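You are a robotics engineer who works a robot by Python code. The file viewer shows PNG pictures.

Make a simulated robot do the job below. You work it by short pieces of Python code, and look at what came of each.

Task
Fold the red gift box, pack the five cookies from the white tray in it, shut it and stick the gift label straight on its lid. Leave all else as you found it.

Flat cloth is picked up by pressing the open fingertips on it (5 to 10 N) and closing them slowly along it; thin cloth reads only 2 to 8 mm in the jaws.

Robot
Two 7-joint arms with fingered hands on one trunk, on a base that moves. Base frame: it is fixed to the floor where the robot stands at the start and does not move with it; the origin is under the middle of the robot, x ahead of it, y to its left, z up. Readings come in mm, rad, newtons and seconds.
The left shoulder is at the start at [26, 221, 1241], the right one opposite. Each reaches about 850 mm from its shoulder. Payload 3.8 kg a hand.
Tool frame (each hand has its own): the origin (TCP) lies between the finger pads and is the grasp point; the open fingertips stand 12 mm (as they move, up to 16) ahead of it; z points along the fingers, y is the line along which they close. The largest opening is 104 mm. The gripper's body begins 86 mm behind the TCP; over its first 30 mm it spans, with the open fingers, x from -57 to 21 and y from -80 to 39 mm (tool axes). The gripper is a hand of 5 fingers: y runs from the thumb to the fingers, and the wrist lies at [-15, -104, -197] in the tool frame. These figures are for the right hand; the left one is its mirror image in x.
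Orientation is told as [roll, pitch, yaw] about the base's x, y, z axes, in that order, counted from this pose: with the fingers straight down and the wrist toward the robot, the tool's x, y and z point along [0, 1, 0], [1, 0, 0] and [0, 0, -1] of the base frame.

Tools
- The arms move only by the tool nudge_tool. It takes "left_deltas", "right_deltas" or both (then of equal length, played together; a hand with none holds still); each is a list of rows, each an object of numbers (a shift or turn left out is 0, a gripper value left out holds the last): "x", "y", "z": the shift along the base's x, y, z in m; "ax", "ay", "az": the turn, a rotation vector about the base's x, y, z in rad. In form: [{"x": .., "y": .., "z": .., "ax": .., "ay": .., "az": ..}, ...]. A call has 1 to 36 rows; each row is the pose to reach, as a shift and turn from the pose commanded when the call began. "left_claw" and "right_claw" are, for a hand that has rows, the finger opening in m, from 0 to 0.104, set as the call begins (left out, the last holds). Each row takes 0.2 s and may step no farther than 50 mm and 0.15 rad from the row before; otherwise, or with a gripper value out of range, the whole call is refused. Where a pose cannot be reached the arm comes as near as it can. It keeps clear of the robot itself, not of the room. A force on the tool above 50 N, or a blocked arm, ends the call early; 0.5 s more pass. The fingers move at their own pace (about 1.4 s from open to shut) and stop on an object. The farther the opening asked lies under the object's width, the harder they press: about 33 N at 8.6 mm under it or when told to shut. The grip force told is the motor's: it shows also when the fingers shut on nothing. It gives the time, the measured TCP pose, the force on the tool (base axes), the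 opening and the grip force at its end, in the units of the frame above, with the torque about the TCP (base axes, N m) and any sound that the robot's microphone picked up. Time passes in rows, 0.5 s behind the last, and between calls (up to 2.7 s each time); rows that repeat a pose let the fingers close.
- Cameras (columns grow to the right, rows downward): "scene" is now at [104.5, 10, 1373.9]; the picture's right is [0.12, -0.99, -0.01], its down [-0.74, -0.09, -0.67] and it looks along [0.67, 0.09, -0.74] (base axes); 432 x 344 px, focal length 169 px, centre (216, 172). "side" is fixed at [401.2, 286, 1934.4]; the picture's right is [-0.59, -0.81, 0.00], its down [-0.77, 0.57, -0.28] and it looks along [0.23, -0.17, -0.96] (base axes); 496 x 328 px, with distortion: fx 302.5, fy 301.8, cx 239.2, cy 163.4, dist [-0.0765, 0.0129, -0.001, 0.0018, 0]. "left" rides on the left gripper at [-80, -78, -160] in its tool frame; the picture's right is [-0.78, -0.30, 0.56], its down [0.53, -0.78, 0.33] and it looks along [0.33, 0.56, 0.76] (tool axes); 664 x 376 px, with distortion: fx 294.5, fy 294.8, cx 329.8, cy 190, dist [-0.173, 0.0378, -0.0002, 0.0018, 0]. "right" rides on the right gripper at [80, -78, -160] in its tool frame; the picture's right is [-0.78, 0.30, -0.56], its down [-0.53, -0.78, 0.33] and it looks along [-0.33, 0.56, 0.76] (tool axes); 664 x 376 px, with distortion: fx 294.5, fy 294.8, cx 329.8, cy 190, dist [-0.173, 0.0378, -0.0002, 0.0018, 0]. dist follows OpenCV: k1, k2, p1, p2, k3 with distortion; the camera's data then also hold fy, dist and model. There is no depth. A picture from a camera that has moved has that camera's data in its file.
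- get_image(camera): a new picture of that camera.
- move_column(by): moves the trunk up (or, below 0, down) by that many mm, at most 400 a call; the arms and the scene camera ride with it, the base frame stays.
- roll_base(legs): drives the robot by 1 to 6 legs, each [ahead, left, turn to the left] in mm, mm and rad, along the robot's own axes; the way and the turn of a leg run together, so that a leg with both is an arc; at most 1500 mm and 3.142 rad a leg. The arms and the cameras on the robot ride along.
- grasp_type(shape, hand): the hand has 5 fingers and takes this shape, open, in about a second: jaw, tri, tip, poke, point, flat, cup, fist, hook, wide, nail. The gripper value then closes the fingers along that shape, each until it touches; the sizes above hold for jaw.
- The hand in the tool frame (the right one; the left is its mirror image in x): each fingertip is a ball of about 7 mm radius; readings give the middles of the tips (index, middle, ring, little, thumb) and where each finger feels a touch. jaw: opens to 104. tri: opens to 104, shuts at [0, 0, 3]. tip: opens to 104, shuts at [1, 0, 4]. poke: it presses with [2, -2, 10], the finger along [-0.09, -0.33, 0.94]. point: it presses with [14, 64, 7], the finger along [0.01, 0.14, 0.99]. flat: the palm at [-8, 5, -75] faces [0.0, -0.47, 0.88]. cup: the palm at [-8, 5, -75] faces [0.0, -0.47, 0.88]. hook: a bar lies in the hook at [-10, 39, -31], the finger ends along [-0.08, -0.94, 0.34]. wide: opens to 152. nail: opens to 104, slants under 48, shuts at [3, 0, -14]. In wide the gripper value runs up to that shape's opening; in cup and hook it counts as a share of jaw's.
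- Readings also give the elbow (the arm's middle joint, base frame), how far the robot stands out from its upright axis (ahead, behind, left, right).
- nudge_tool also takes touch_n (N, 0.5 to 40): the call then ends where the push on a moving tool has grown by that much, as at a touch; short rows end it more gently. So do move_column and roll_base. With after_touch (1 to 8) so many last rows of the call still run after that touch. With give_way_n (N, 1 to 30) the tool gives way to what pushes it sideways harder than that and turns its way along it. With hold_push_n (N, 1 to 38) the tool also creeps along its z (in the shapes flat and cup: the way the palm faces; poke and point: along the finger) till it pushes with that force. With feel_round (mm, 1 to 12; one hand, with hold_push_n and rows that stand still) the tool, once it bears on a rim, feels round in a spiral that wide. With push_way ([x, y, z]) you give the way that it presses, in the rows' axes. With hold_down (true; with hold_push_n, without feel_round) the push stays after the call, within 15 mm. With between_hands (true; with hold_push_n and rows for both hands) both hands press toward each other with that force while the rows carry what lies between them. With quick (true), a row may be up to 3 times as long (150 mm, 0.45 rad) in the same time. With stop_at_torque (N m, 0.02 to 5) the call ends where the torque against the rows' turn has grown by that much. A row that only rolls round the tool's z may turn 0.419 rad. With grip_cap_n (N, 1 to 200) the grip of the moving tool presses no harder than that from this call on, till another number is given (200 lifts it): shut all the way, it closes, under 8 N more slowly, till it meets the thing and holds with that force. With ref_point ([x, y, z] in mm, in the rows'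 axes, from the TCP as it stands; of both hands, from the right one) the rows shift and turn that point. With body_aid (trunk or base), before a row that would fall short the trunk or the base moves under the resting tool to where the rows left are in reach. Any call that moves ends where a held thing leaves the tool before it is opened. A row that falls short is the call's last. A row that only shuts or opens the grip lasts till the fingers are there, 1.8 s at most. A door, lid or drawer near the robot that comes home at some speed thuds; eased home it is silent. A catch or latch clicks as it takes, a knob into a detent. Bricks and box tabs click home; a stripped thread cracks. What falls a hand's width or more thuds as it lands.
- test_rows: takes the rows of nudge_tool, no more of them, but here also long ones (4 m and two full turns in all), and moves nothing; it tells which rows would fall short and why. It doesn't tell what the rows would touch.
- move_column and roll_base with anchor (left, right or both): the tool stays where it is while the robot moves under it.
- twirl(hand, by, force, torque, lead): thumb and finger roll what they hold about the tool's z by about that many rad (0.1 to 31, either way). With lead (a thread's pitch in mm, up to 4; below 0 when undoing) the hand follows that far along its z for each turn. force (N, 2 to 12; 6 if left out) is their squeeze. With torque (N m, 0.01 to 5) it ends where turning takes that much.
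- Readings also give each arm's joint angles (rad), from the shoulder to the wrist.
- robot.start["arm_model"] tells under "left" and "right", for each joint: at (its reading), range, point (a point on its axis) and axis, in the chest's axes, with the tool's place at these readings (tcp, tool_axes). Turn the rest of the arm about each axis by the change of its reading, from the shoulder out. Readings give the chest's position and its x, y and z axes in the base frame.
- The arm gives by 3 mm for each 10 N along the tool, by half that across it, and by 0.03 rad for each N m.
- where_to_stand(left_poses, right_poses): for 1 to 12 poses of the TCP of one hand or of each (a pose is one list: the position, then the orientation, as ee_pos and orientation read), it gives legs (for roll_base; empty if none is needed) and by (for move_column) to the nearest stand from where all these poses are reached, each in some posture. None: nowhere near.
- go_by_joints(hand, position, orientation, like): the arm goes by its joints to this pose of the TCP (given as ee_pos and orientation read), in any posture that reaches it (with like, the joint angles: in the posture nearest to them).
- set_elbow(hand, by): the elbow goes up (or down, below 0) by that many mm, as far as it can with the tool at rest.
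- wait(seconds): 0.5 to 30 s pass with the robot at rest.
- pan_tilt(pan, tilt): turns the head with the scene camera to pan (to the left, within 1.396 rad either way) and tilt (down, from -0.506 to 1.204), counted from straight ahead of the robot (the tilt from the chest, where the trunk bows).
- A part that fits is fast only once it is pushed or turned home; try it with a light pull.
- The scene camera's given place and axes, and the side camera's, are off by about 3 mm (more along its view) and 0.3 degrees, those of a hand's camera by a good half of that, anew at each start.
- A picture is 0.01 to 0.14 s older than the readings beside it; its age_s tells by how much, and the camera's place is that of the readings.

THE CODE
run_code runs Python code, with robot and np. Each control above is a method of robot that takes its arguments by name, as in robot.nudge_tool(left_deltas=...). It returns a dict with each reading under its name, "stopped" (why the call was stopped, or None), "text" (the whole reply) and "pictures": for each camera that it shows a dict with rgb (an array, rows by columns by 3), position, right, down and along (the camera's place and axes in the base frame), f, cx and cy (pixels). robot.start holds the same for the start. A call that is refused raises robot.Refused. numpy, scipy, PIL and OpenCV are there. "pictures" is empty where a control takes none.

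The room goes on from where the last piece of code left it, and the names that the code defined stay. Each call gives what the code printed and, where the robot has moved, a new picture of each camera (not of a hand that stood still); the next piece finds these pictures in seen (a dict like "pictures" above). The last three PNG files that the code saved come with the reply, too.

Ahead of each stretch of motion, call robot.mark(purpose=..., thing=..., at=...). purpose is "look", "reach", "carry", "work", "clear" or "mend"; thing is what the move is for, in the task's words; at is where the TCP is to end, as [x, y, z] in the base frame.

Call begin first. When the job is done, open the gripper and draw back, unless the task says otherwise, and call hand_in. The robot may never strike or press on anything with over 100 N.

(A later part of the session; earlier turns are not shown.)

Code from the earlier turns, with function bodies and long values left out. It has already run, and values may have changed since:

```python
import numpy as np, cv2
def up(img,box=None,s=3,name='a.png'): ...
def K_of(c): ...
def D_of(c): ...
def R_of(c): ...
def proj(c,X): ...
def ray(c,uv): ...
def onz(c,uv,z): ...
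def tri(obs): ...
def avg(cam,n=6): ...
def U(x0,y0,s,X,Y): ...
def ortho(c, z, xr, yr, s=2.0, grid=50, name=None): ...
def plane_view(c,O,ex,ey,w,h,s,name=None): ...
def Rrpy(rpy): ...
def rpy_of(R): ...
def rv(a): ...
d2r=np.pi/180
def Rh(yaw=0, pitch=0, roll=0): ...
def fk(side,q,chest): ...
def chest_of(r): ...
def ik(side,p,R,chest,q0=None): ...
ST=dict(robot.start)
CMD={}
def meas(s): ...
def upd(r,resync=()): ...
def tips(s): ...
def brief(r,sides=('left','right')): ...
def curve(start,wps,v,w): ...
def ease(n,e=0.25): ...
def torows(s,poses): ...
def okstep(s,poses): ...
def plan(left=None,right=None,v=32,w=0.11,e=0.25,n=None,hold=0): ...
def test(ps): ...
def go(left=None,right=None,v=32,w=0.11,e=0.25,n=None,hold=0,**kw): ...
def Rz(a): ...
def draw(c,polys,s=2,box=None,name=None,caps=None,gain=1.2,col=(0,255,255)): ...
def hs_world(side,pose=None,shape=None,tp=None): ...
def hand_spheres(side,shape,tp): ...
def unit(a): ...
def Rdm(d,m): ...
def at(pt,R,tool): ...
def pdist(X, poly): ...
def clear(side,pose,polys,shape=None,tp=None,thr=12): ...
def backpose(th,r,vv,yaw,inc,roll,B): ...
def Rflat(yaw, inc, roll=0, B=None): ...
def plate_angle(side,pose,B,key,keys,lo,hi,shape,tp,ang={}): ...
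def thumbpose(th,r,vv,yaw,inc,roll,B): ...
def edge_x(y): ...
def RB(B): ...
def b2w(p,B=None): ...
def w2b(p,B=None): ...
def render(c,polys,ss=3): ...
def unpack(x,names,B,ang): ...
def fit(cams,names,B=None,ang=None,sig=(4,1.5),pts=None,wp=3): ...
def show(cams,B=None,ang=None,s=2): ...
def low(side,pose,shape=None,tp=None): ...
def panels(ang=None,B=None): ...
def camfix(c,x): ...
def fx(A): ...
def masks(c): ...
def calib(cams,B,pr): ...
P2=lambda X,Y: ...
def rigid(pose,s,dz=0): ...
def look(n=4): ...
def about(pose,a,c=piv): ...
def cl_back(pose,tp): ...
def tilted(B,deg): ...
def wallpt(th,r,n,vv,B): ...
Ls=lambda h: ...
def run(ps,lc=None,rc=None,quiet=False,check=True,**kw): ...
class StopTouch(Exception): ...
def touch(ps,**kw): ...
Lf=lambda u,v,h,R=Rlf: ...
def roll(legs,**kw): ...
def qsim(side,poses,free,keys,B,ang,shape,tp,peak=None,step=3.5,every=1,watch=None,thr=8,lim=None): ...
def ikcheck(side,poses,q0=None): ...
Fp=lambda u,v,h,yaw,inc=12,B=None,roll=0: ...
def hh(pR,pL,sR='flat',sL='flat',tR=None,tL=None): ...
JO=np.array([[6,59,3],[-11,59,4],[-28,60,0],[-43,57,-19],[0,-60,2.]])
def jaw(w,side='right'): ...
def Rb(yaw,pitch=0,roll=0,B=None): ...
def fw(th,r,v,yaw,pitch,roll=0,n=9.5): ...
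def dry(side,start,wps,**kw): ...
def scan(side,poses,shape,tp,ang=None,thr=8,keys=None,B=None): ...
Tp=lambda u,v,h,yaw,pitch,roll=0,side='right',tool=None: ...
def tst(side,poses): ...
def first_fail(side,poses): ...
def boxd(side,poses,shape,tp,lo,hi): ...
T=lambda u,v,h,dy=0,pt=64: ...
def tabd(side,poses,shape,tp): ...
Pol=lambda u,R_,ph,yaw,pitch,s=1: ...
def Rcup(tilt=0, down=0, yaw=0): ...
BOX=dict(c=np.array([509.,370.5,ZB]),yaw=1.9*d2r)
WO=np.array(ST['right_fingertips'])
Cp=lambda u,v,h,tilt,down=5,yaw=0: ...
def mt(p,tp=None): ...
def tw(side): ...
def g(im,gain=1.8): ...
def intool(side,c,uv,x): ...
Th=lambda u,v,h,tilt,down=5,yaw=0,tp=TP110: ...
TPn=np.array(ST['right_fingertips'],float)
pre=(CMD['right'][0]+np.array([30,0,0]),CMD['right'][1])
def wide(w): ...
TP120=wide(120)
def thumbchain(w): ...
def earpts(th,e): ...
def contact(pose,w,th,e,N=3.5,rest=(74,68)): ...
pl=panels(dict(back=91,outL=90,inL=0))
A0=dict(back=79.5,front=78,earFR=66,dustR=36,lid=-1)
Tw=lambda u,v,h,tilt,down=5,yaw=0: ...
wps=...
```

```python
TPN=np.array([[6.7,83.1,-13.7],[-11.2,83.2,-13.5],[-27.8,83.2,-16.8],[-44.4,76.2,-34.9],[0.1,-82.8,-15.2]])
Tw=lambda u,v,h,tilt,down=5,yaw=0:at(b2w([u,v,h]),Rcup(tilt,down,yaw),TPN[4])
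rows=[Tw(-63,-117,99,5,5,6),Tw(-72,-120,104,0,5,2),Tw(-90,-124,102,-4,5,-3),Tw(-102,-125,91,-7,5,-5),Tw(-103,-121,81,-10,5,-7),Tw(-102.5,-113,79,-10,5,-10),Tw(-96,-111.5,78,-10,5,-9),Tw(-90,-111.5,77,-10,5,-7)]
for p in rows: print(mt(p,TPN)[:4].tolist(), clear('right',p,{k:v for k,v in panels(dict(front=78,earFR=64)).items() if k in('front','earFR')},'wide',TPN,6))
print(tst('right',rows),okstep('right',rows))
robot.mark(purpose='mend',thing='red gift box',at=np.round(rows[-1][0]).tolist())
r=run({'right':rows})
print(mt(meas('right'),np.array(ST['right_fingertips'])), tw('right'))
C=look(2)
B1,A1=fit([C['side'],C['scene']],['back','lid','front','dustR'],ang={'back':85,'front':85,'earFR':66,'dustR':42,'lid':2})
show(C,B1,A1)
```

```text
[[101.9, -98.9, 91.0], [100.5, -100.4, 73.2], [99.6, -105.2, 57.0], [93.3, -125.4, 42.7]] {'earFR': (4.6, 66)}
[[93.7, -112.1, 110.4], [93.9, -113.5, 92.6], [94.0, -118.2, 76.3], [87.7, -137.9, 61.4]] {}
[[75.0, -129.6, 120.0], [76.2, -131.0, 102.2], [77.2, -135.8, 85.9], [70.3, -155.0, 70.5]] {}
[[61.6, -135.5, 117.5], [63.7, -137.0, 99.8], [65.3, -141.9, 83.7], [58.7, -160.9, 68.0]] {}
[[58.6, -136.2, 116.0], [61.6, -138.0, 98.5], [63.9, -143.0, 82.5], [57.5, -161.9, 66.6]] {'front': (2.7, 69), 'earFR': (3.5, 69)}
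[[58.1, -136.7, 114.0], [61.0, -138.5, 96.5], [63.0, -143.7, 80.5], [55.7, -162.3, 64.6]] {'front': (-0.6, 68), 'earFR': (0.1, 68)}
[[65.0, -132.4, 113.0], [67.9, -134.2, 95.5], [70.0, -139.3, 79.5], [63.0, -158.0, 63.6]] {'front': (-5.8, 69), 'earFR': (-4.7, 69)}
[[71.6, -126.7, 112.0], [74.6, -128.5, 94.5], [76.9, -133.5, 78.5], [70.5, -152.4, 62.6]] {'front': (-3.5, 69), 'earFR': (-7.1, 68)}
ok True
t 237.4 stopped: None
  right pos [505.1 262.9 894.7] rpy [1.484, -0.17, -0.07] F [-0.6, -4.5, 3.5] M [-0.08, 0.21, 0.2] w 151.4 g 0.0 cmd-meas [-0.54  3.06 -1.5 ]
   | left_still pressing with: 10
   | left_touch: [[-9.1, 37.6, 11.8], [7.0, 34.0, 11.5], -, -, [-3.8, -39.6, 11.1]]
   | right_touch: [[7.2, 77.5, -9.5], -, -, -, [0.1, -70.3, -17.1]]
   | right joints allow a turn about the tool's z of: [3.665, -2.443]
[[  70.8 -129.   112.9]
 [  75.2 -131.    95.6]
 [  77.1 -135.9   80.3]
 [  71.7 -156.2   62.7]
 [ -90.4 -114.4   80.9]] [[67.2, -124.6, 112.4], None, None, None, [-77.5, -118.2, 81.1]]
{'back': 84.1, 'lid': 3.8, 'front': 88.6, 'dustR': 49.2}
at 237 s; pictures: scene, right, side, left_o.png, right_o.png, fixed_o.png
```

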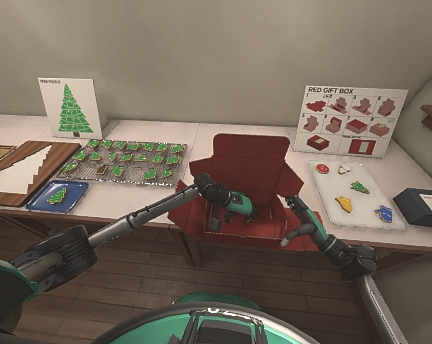

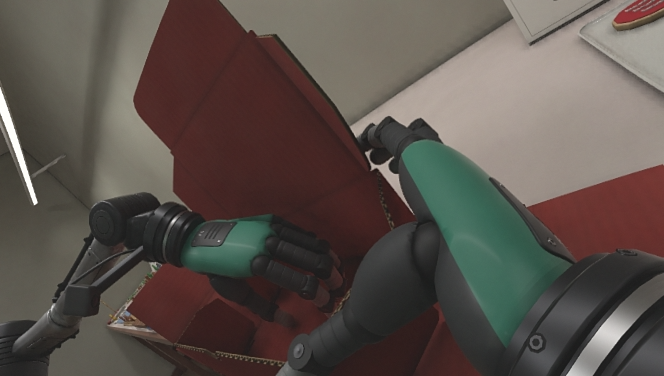

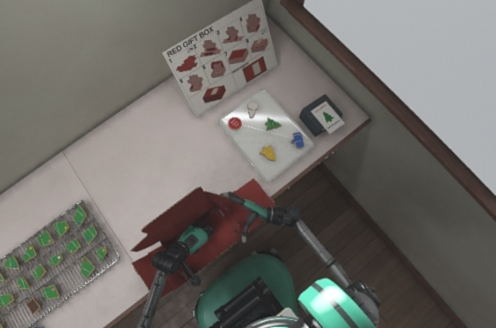

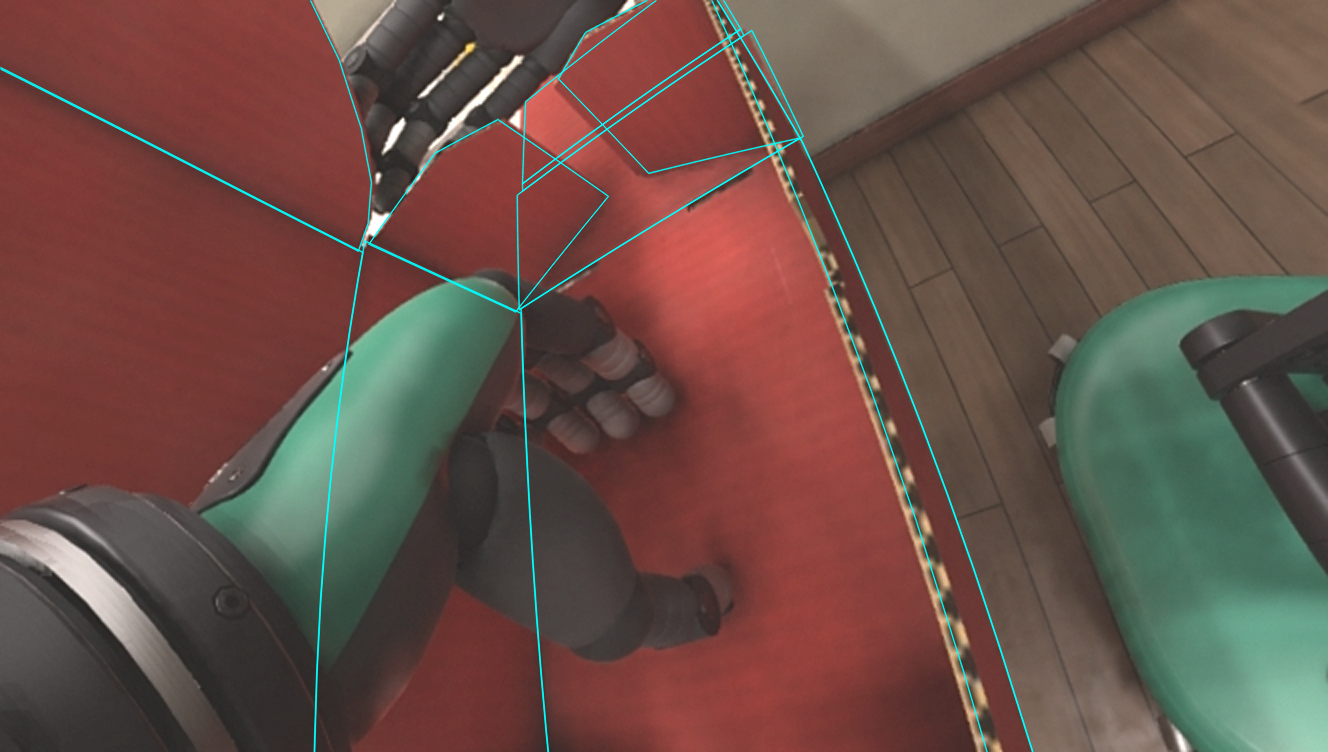

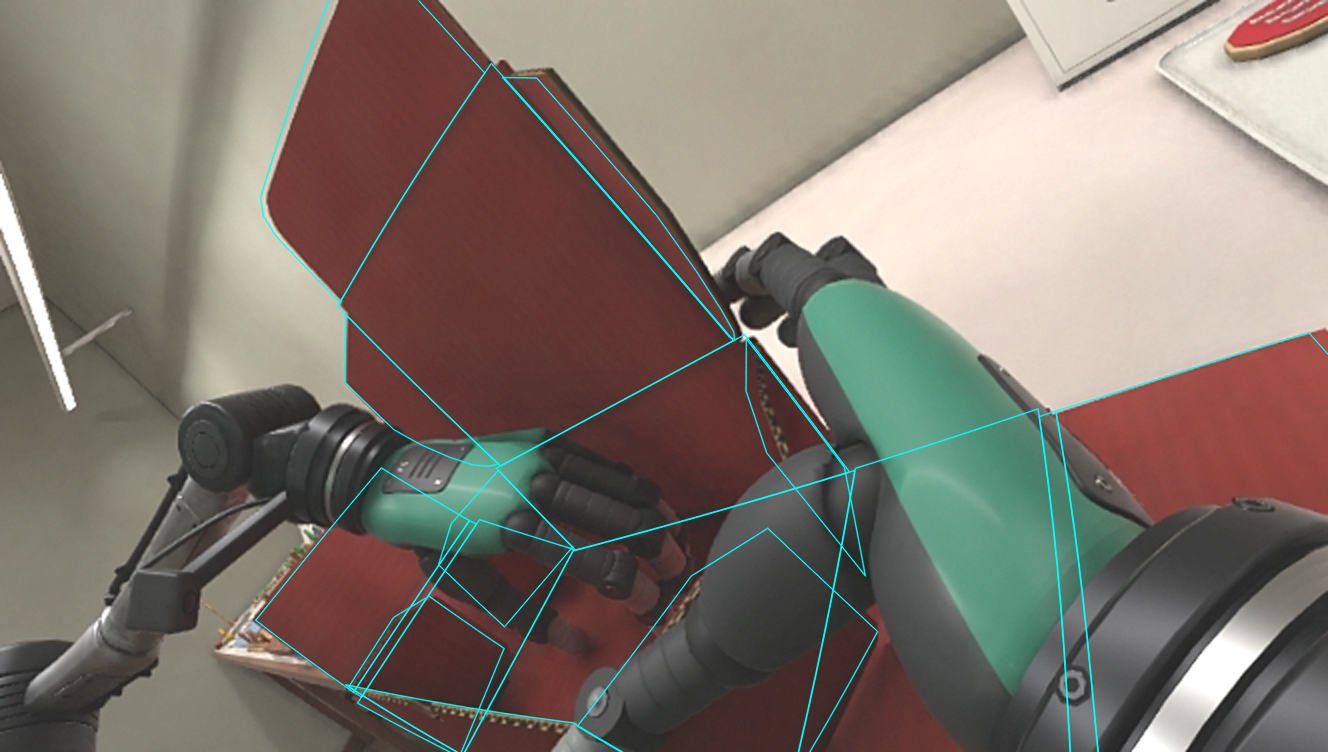

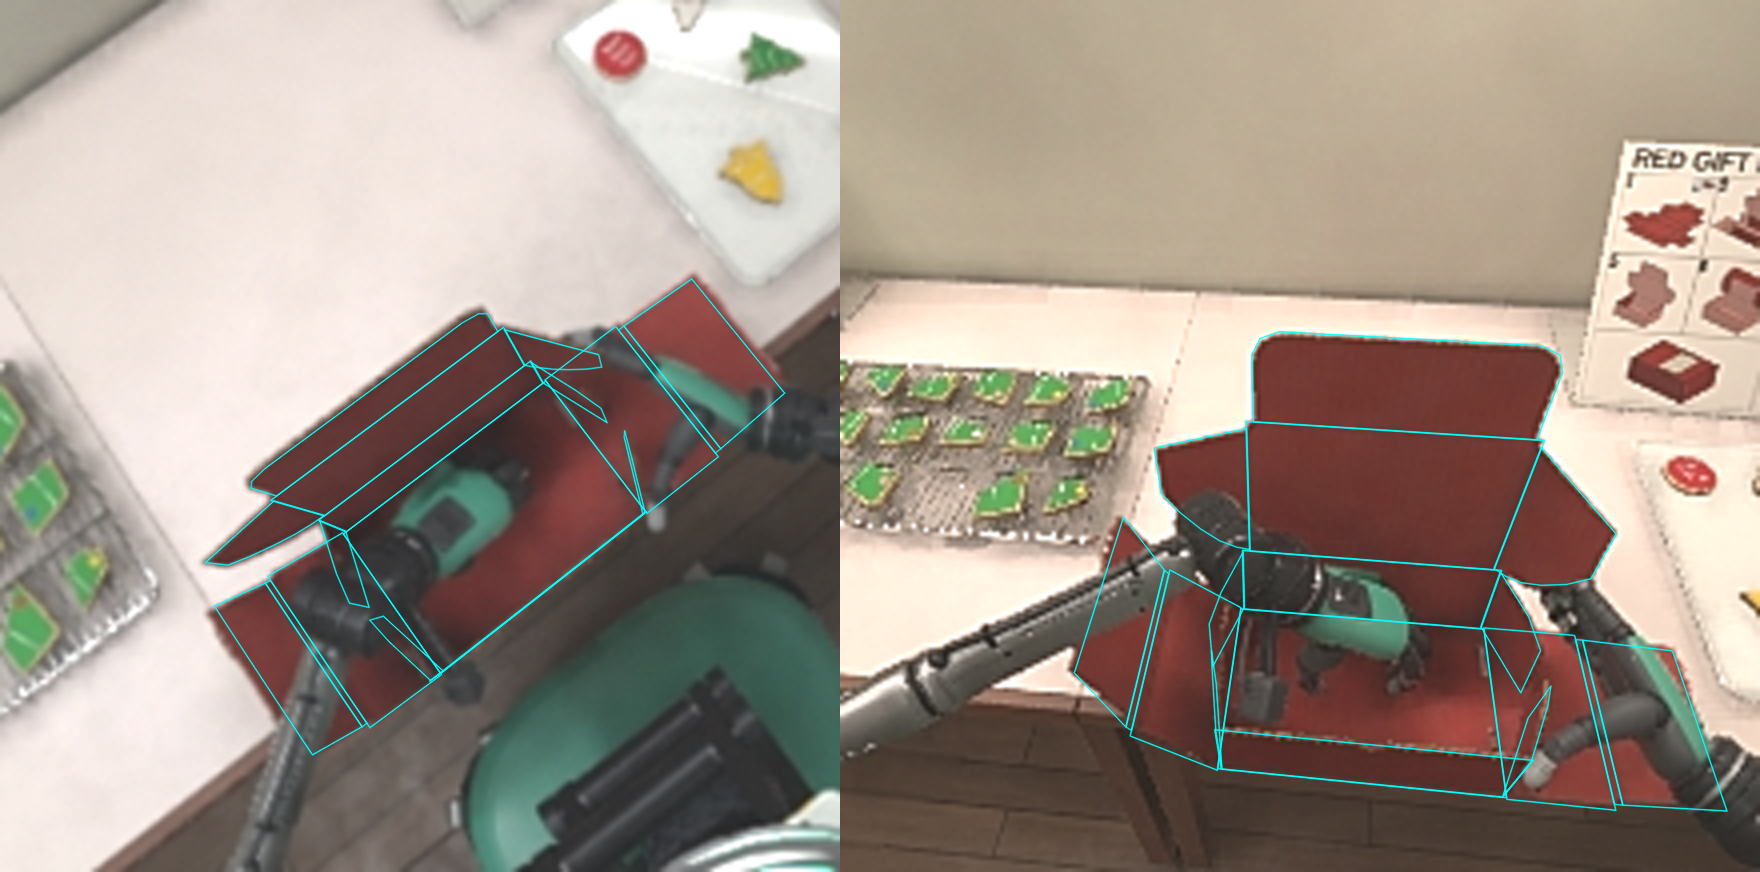

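```python
print(ST['right_fingertips'])
rows=[Tw(-89.5,-112.3,81.5,-9.5,5,-7),Tw(-89,-111.8,85,-9,5,-7),Tw(-88,-110.3,87.3,-8.5,5,-7.2),Tw(-87,-107.8,88.4,-8,5,-7.5),Tw(-86.3,-105,88.6,-8,5,-7.8),Tw(-86,-102.5,88.6,-8,5,-8)]
print(mt(rows[-1],TPN).tolist())
robot.mark(purpose='work',thing='red gift box',at=np.round(rows[-1][0]).tolist())
r=run({'right':rows})
print(mt(meas('right'),np.array(ST['right_fingertips'])), tw('right'),ST['right_fingertips'])
C=look(2)
B1,A1=fit([C['side'],C['scene']],['back','lid','front','dustR'],ang={'back':86,'front':89,'earFR':66,'dustR':49,'lid':4})
show(C,B1,A1)
```

```text
[[6.7, 81.6, -13.5], [-11.2, 83.2, -13.5], [-27.1, 82.9, -16.8], [-45.6, 76.7, -36.0], [2.4, -83.3, -14.8]]
[[76.3, -121.2, 118.0], [78.7, -122.9, 100.3], [80.4, -127.9, 84.2], [73.1, -146.6, 68.5], [-86.0, -102.5, 88.6]]
t 239.1 stopped: None
  right pos [510.7 272.7 901.6] rpy [1.484, -0.138, -0.096] F [0.7, -2.1, 0.2] M [0.0, 0.03, -0.13] w 152.1 g 0.0 cmd-meas [-1.85  0.64  0.36]
   | left_still pressing with: 10
   | left_touch: [[-9.1, 37.2, 12.4], [7.6, 34.5, 11.1], -, -, [-3.7, -39.3, 11.1]]
   | right_touch: [[7.8, 80.8, -12.1], -, -, -, -]
   | right joints allow a turn about the tool's z of: [3.665, -2.443]
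[[  78.2 -123.1  117.3]
 [  80.6 -123.5   99.9]
 [  81.8 -128.4   84.4]
 [  75.9 -150.3   66.7]
 [ -85.4 -103.9   87.2]] [[76.0, -119.9, 118.2], None, None, None, None] [[6.4, 83.2, -14.9], [-11.2, 83.2, -13.5], [-27.1, 82.9, -16.8], [-46.1, 77.4, -37.7], [-0.9, -84.1, -15.9]]
{'back': 83.3, 'lid': 4.9, 'front': 92.8, 'dustR': 48.7}
at 239 s; pictures: scene, right, side, left_o.png, right_o.png, fixed_o.png
```

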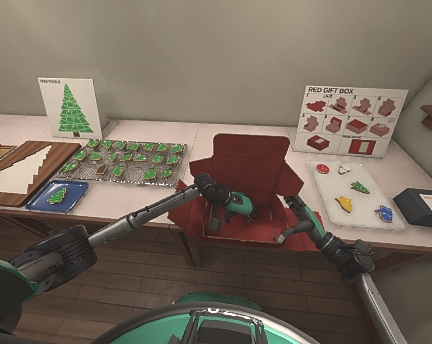

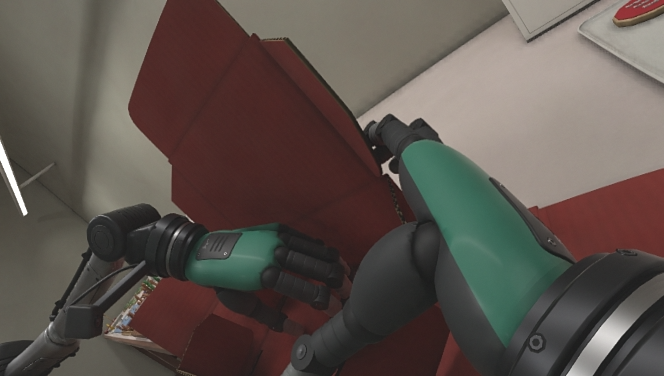

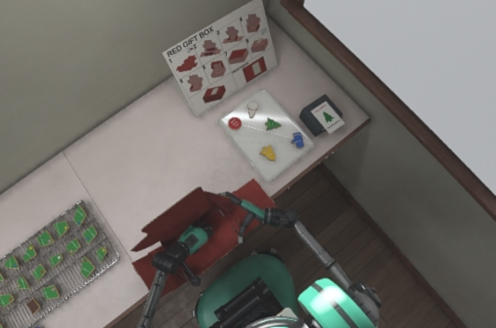

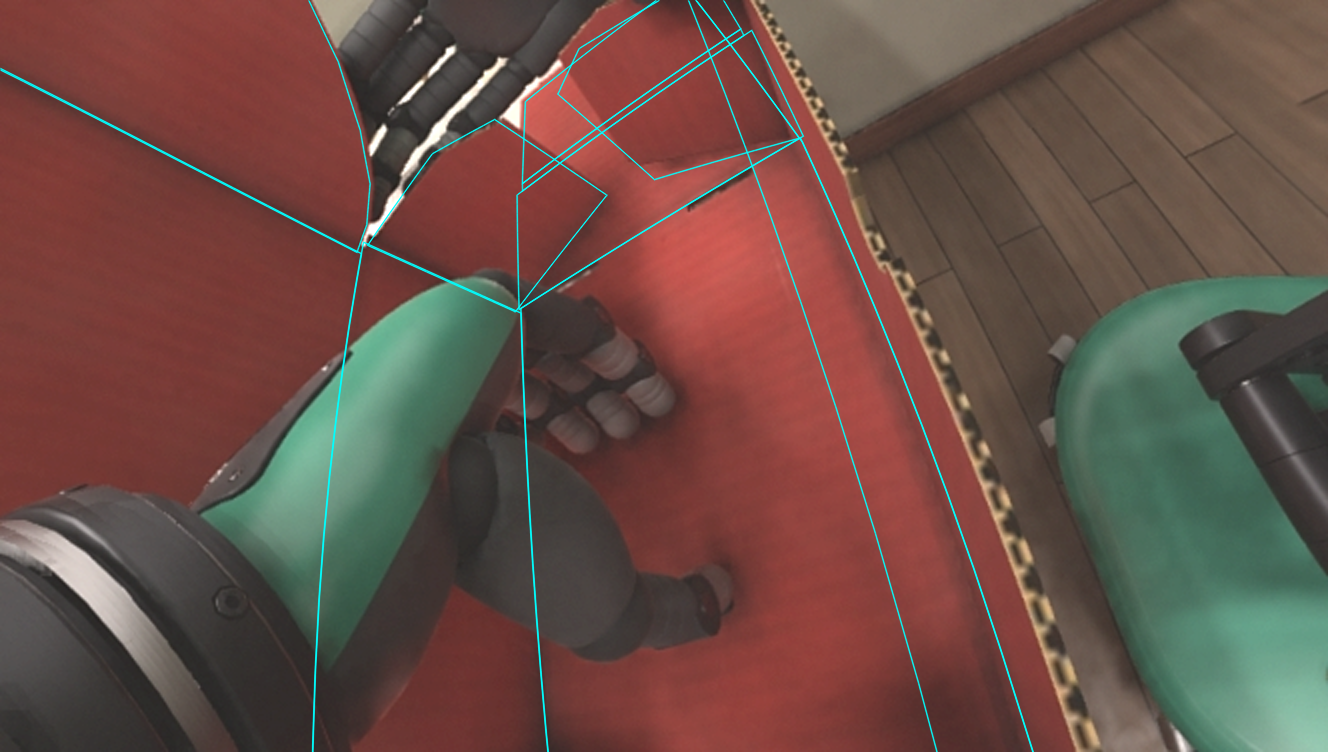

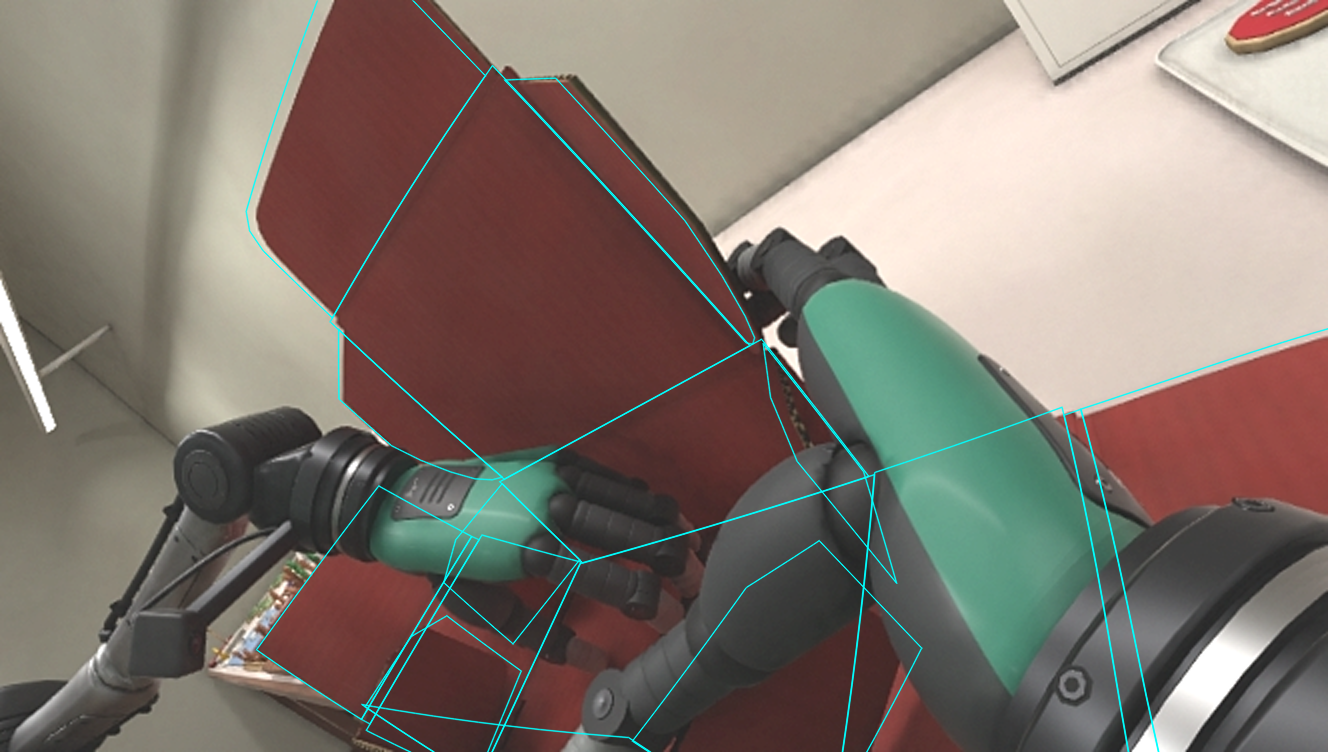

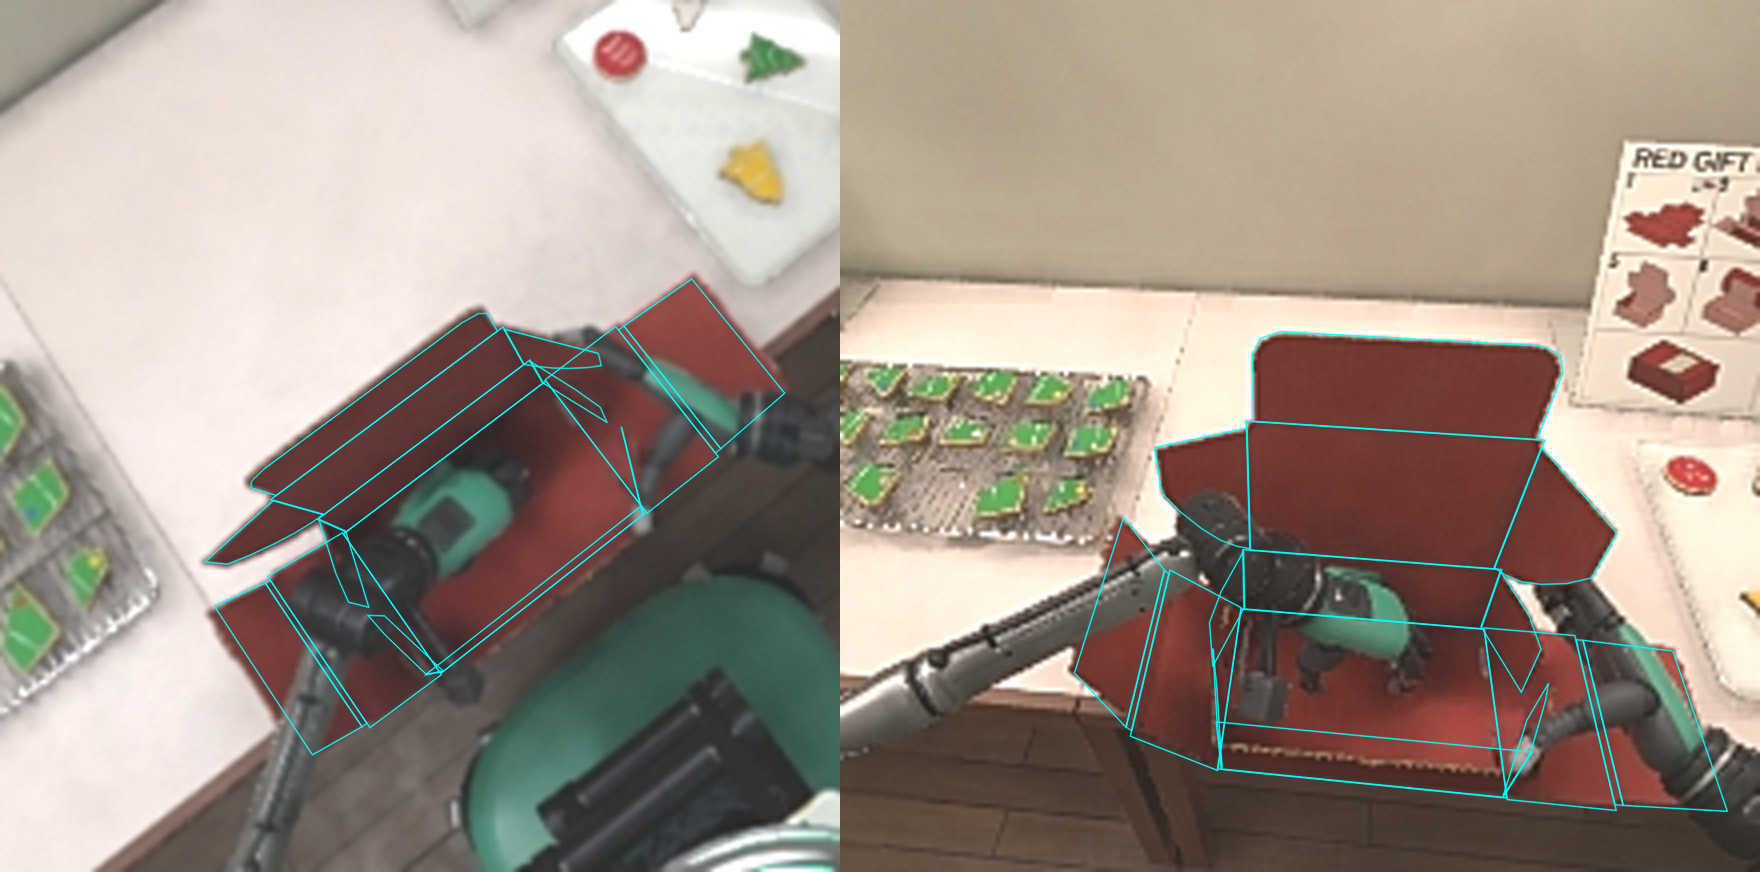

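```python
C=look(6)
B1,A1=fit([C['left']],['front'],ang={'back':83.3,'front':82,'earFR':64,'dustR':49,'lid':4.9})
c=C['left']
# top edge of the front wall: bright fluting pixels
def flute(c,box):
    im=c['rgb'].astype(float);y,x=np.mgrid[:im.shape[0],:im.shape[1]]
    m=(im[...,0]>1.08*im[...,2]+15)&(im[...,1]>0.62*im[...,0])&(im[...,0]>box[4])&(x>=box[0])&(x<box[2])&(y>=box[1])&(y<box[3])
    return np.c_[x[m],y[m]]
up(np.clip(c['rgb']*1.4,0,255).astype(np.uint8),(280,0,600,376),3,'a.png')
up(np.clip(C['scene']['rgb']*1.6,0,255).astype(np.uint8),(195,205,305,260),12,'b.png')
up(np.clip(C['right']['rgb']*2.2,0,255).astype(np.uint8),(160,290,360,376),6,'c.png')
for th in (80,82,84):
  for H in (80,84):
    P=[b2w([-77.7-H*np.cos(th*d2r),v,H*np.sin(th*d2r)]) for v in(-113,-60,50,113)]
    print(th,H,np.round((proj(c,np.array(P[:3]))-[280,0]+.5)*3).tolist(),np.round((proj(C['scene'],np.array(P))-[195,205]+.5)*12).tolist(),np.round((proj(C['right'],np.array(P[3:]))-[160,290]+.5)*6).tolist())
```

```text
{'front': 81.9}
80 80 [[271.0, -60.0], [348.0, 74.0], [658.0, 727.0]] [[1057.0, 480.0], [828.0, 458.0], [364.0, 412.0], [105.0, 387.0]] [[97.0, 482.0]]
80 84 [[264.0, -78.0], [341.0, 54.0], [661.0, 717.0]] [[1062.0, 477.0], [831.0, 455.0], [364.0, 409.0], [104.0, 383.0]] [[76.0, 474.0]]
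82 80 [[258.0, -54.0], [332.0, 82.0], [629.0, 736.0]] [[1055.0, 468.0], [827.0, 445.0], [365.0, 400.0], [107.0, 375.0]] [[104.0, 466.0]]
82 84 [[250.0, -71.0], [324.0, 62.0], [630.0, 727.0]] [[1060.0, 464.0], [831.0, 442.0], [365.0, 396.0], [105.0, 371.0]] [[83.0, 458.0]]
84 80 [[245.0, -47.0], [316.0, 90.0], [600.0, 745.0]] [[1054.0, 455.0], [826.0, 433.0], [366.0, 388.0], [108.0, 363.0]] [[110.0, 451.0]]
84 84 [[237.0, -64.0], [307.0, 70.0], [599.0, 737.0]] [[1059.0, 451.0], [830.0, 429.0], [366.0, 384.0], [107.0, 358.0]] [[90.0, 442.0]]
at 239 s; pictures: a.png, b.png, c.png
```

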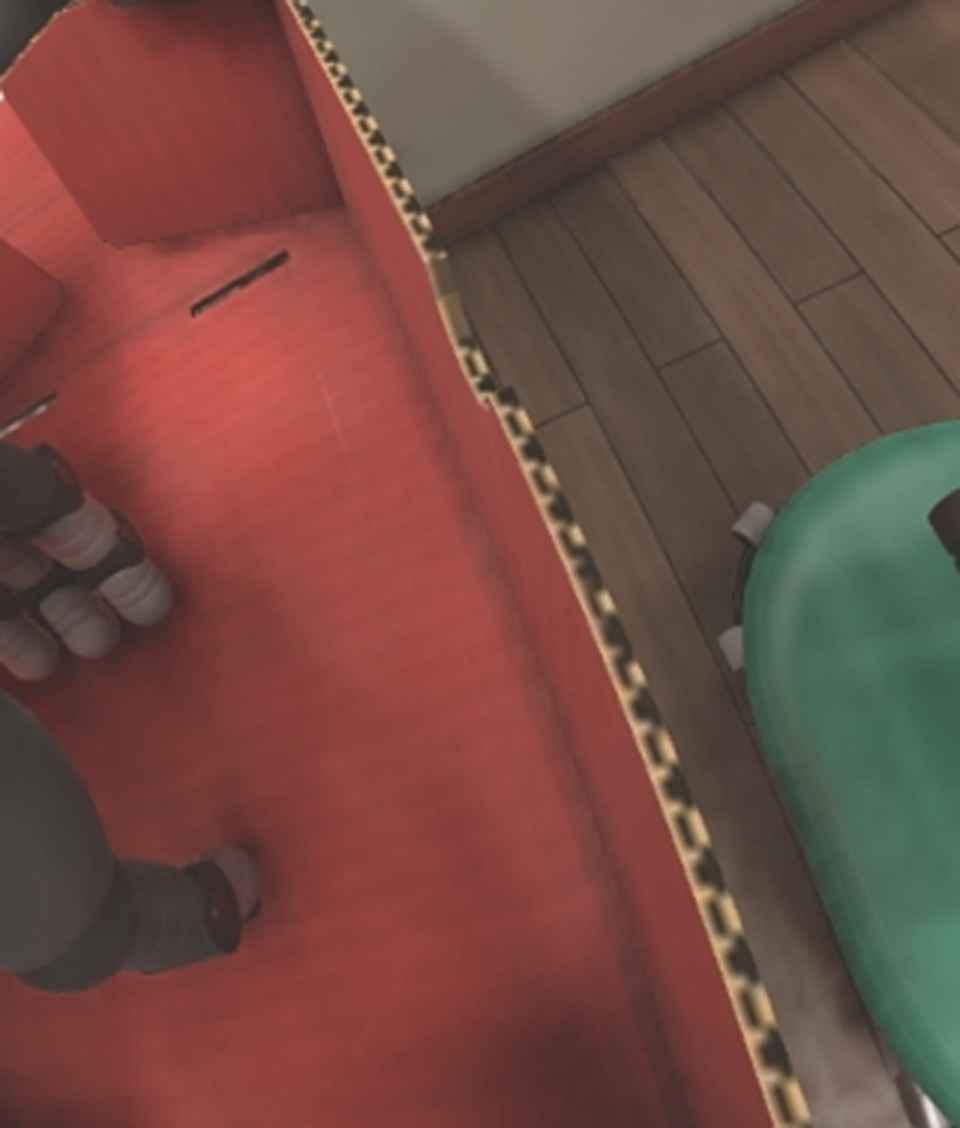

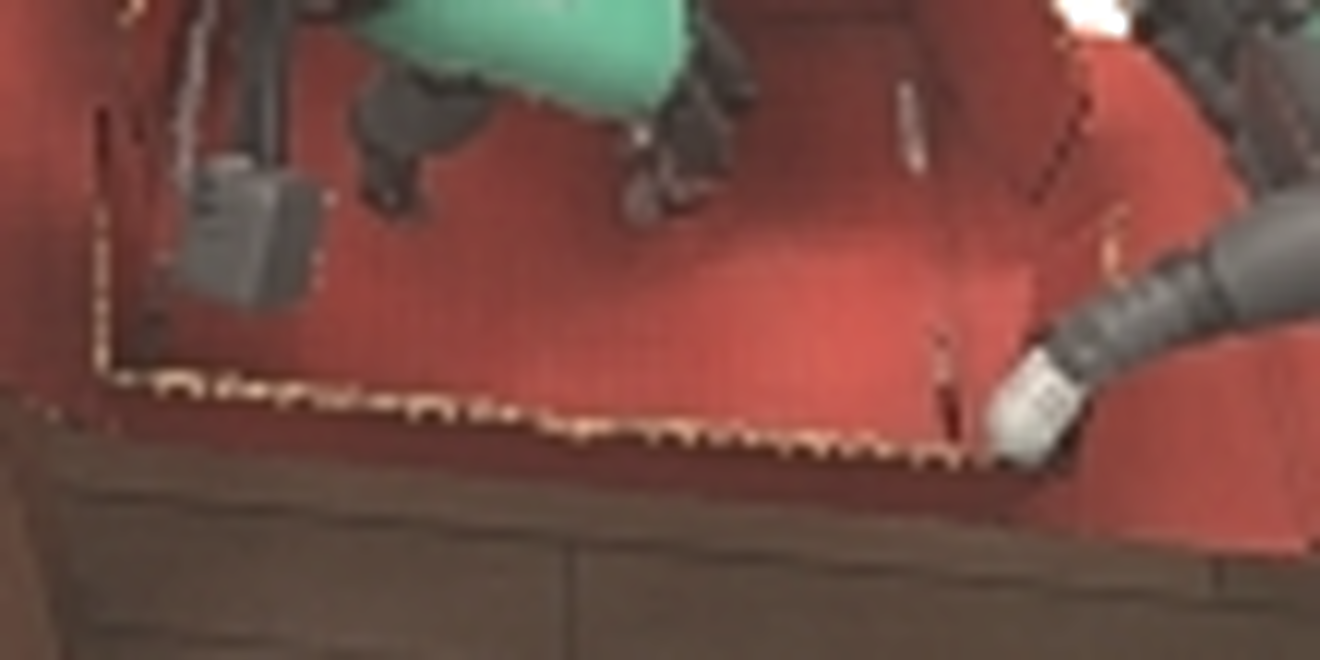

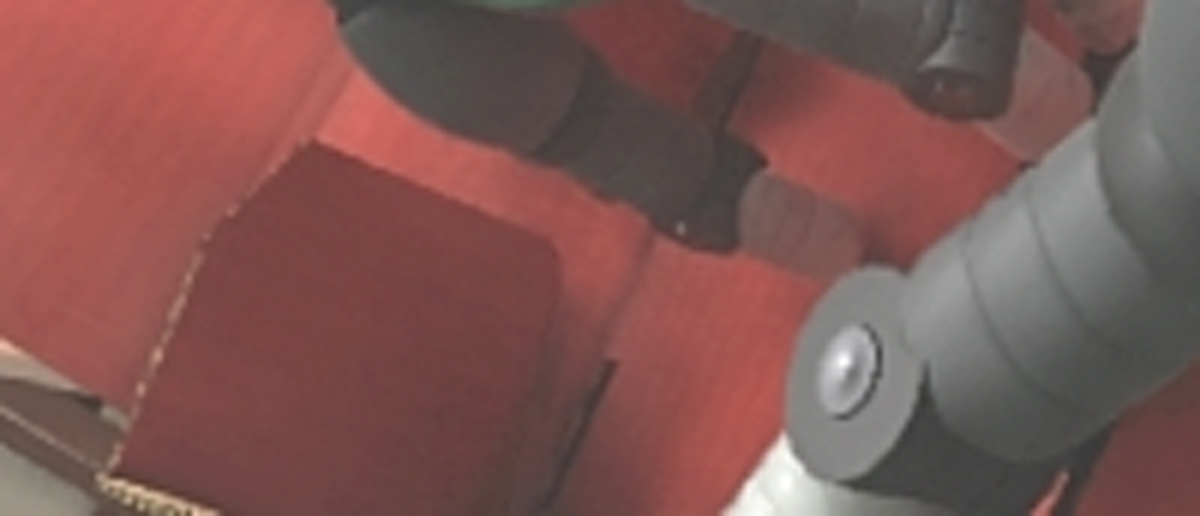

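```python
rows=[Tw(-92,-102.5,89.5,-8,5,-8),Tw(-97.5,-102,88.5,-8,5,-8),Tw(-97.5,-101.5,84.5,-8.3,5,-8),Tw(-96,-101.5,83.3,-8,5,-7.6),Tw(-92,-101.5,83.3,-7.5,5,-7),Tw(-87.8,-101.5,83.3,-7,5,-6.3)]
print(mt(rows[-1],TPN).tolist())
robot.mark(purpose='work',thing='red gift box',at=np.round(rows[-1][0]).tolist())
r=run({'right':rows})
print(mt(meas('right'),np.array(ST['right_fingertips'])), tw('right'),ST['right_fingertips'])
C=look(2)
B1,A1=fit([C['left']],['front'],ang={'back':86,'front':87,'earFR':64,'dustR':49,'lid':4.9})
B1,A1=fit([C['side'],C['scene']],['back','lid','dustR'],ang=A1)
show(C,B1,A1)
```

```text
[[75.5, -115.7, 109.8], [77.6, -117.3, 92.1], [79.1, -122.2, 76.0], [72.1, -141.1, 60.3], [-87.8, -101.5, 83.3]]
t 240.8 stopped: None
  right pos [508.4 276.3 895.4] rpy [1.488, -0.114, -0.069] F [-1.2, -2.5, 3.8] M [-0.04, 0.28, -0.09] w 151.1 g 0.0 cmd-meas [-1.45  0.31 -0.17]
   | left_still pressing with: 10
   | left_touch: [[-8.5, 36.6, 11.7], [6.8, 35.2, 11.3], -, -, [-4.6, -38.9, 11.1]]
   | right_touch: [[5.7, 76.7, -10.5], -, -, -, [-4.2, -78.5, -18.6]]
   | right joints allow a turn about the tool's z of: [3.665, -2.443]
[[  76.5 -115.8  108.5]
 [  79.1 -117.6   91.6]
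 [  80.1 -122.3   76.1]
 [  74.4 -144.3   58.4]
 [ -88.3 -102.1   86. ]] [[71.2, -112.4, 107.3], None, None, None, [-82.1, -106.0, 80.5]] [[6.0, 82.4, -13.4], [-11.2, 83.2, -13.5], [-27.1, 82.9, -16.8], [-46.1, 77.4, -37.7], [2.2, -84.4, -15.8]]
{'front': 88.6}
{'back': 86.3, 'lid': 10.1, 'dustR': 43.3}
at 241 s; pictures: scene, right, side, left_o.png, right_o.png, fixed_o.png
```

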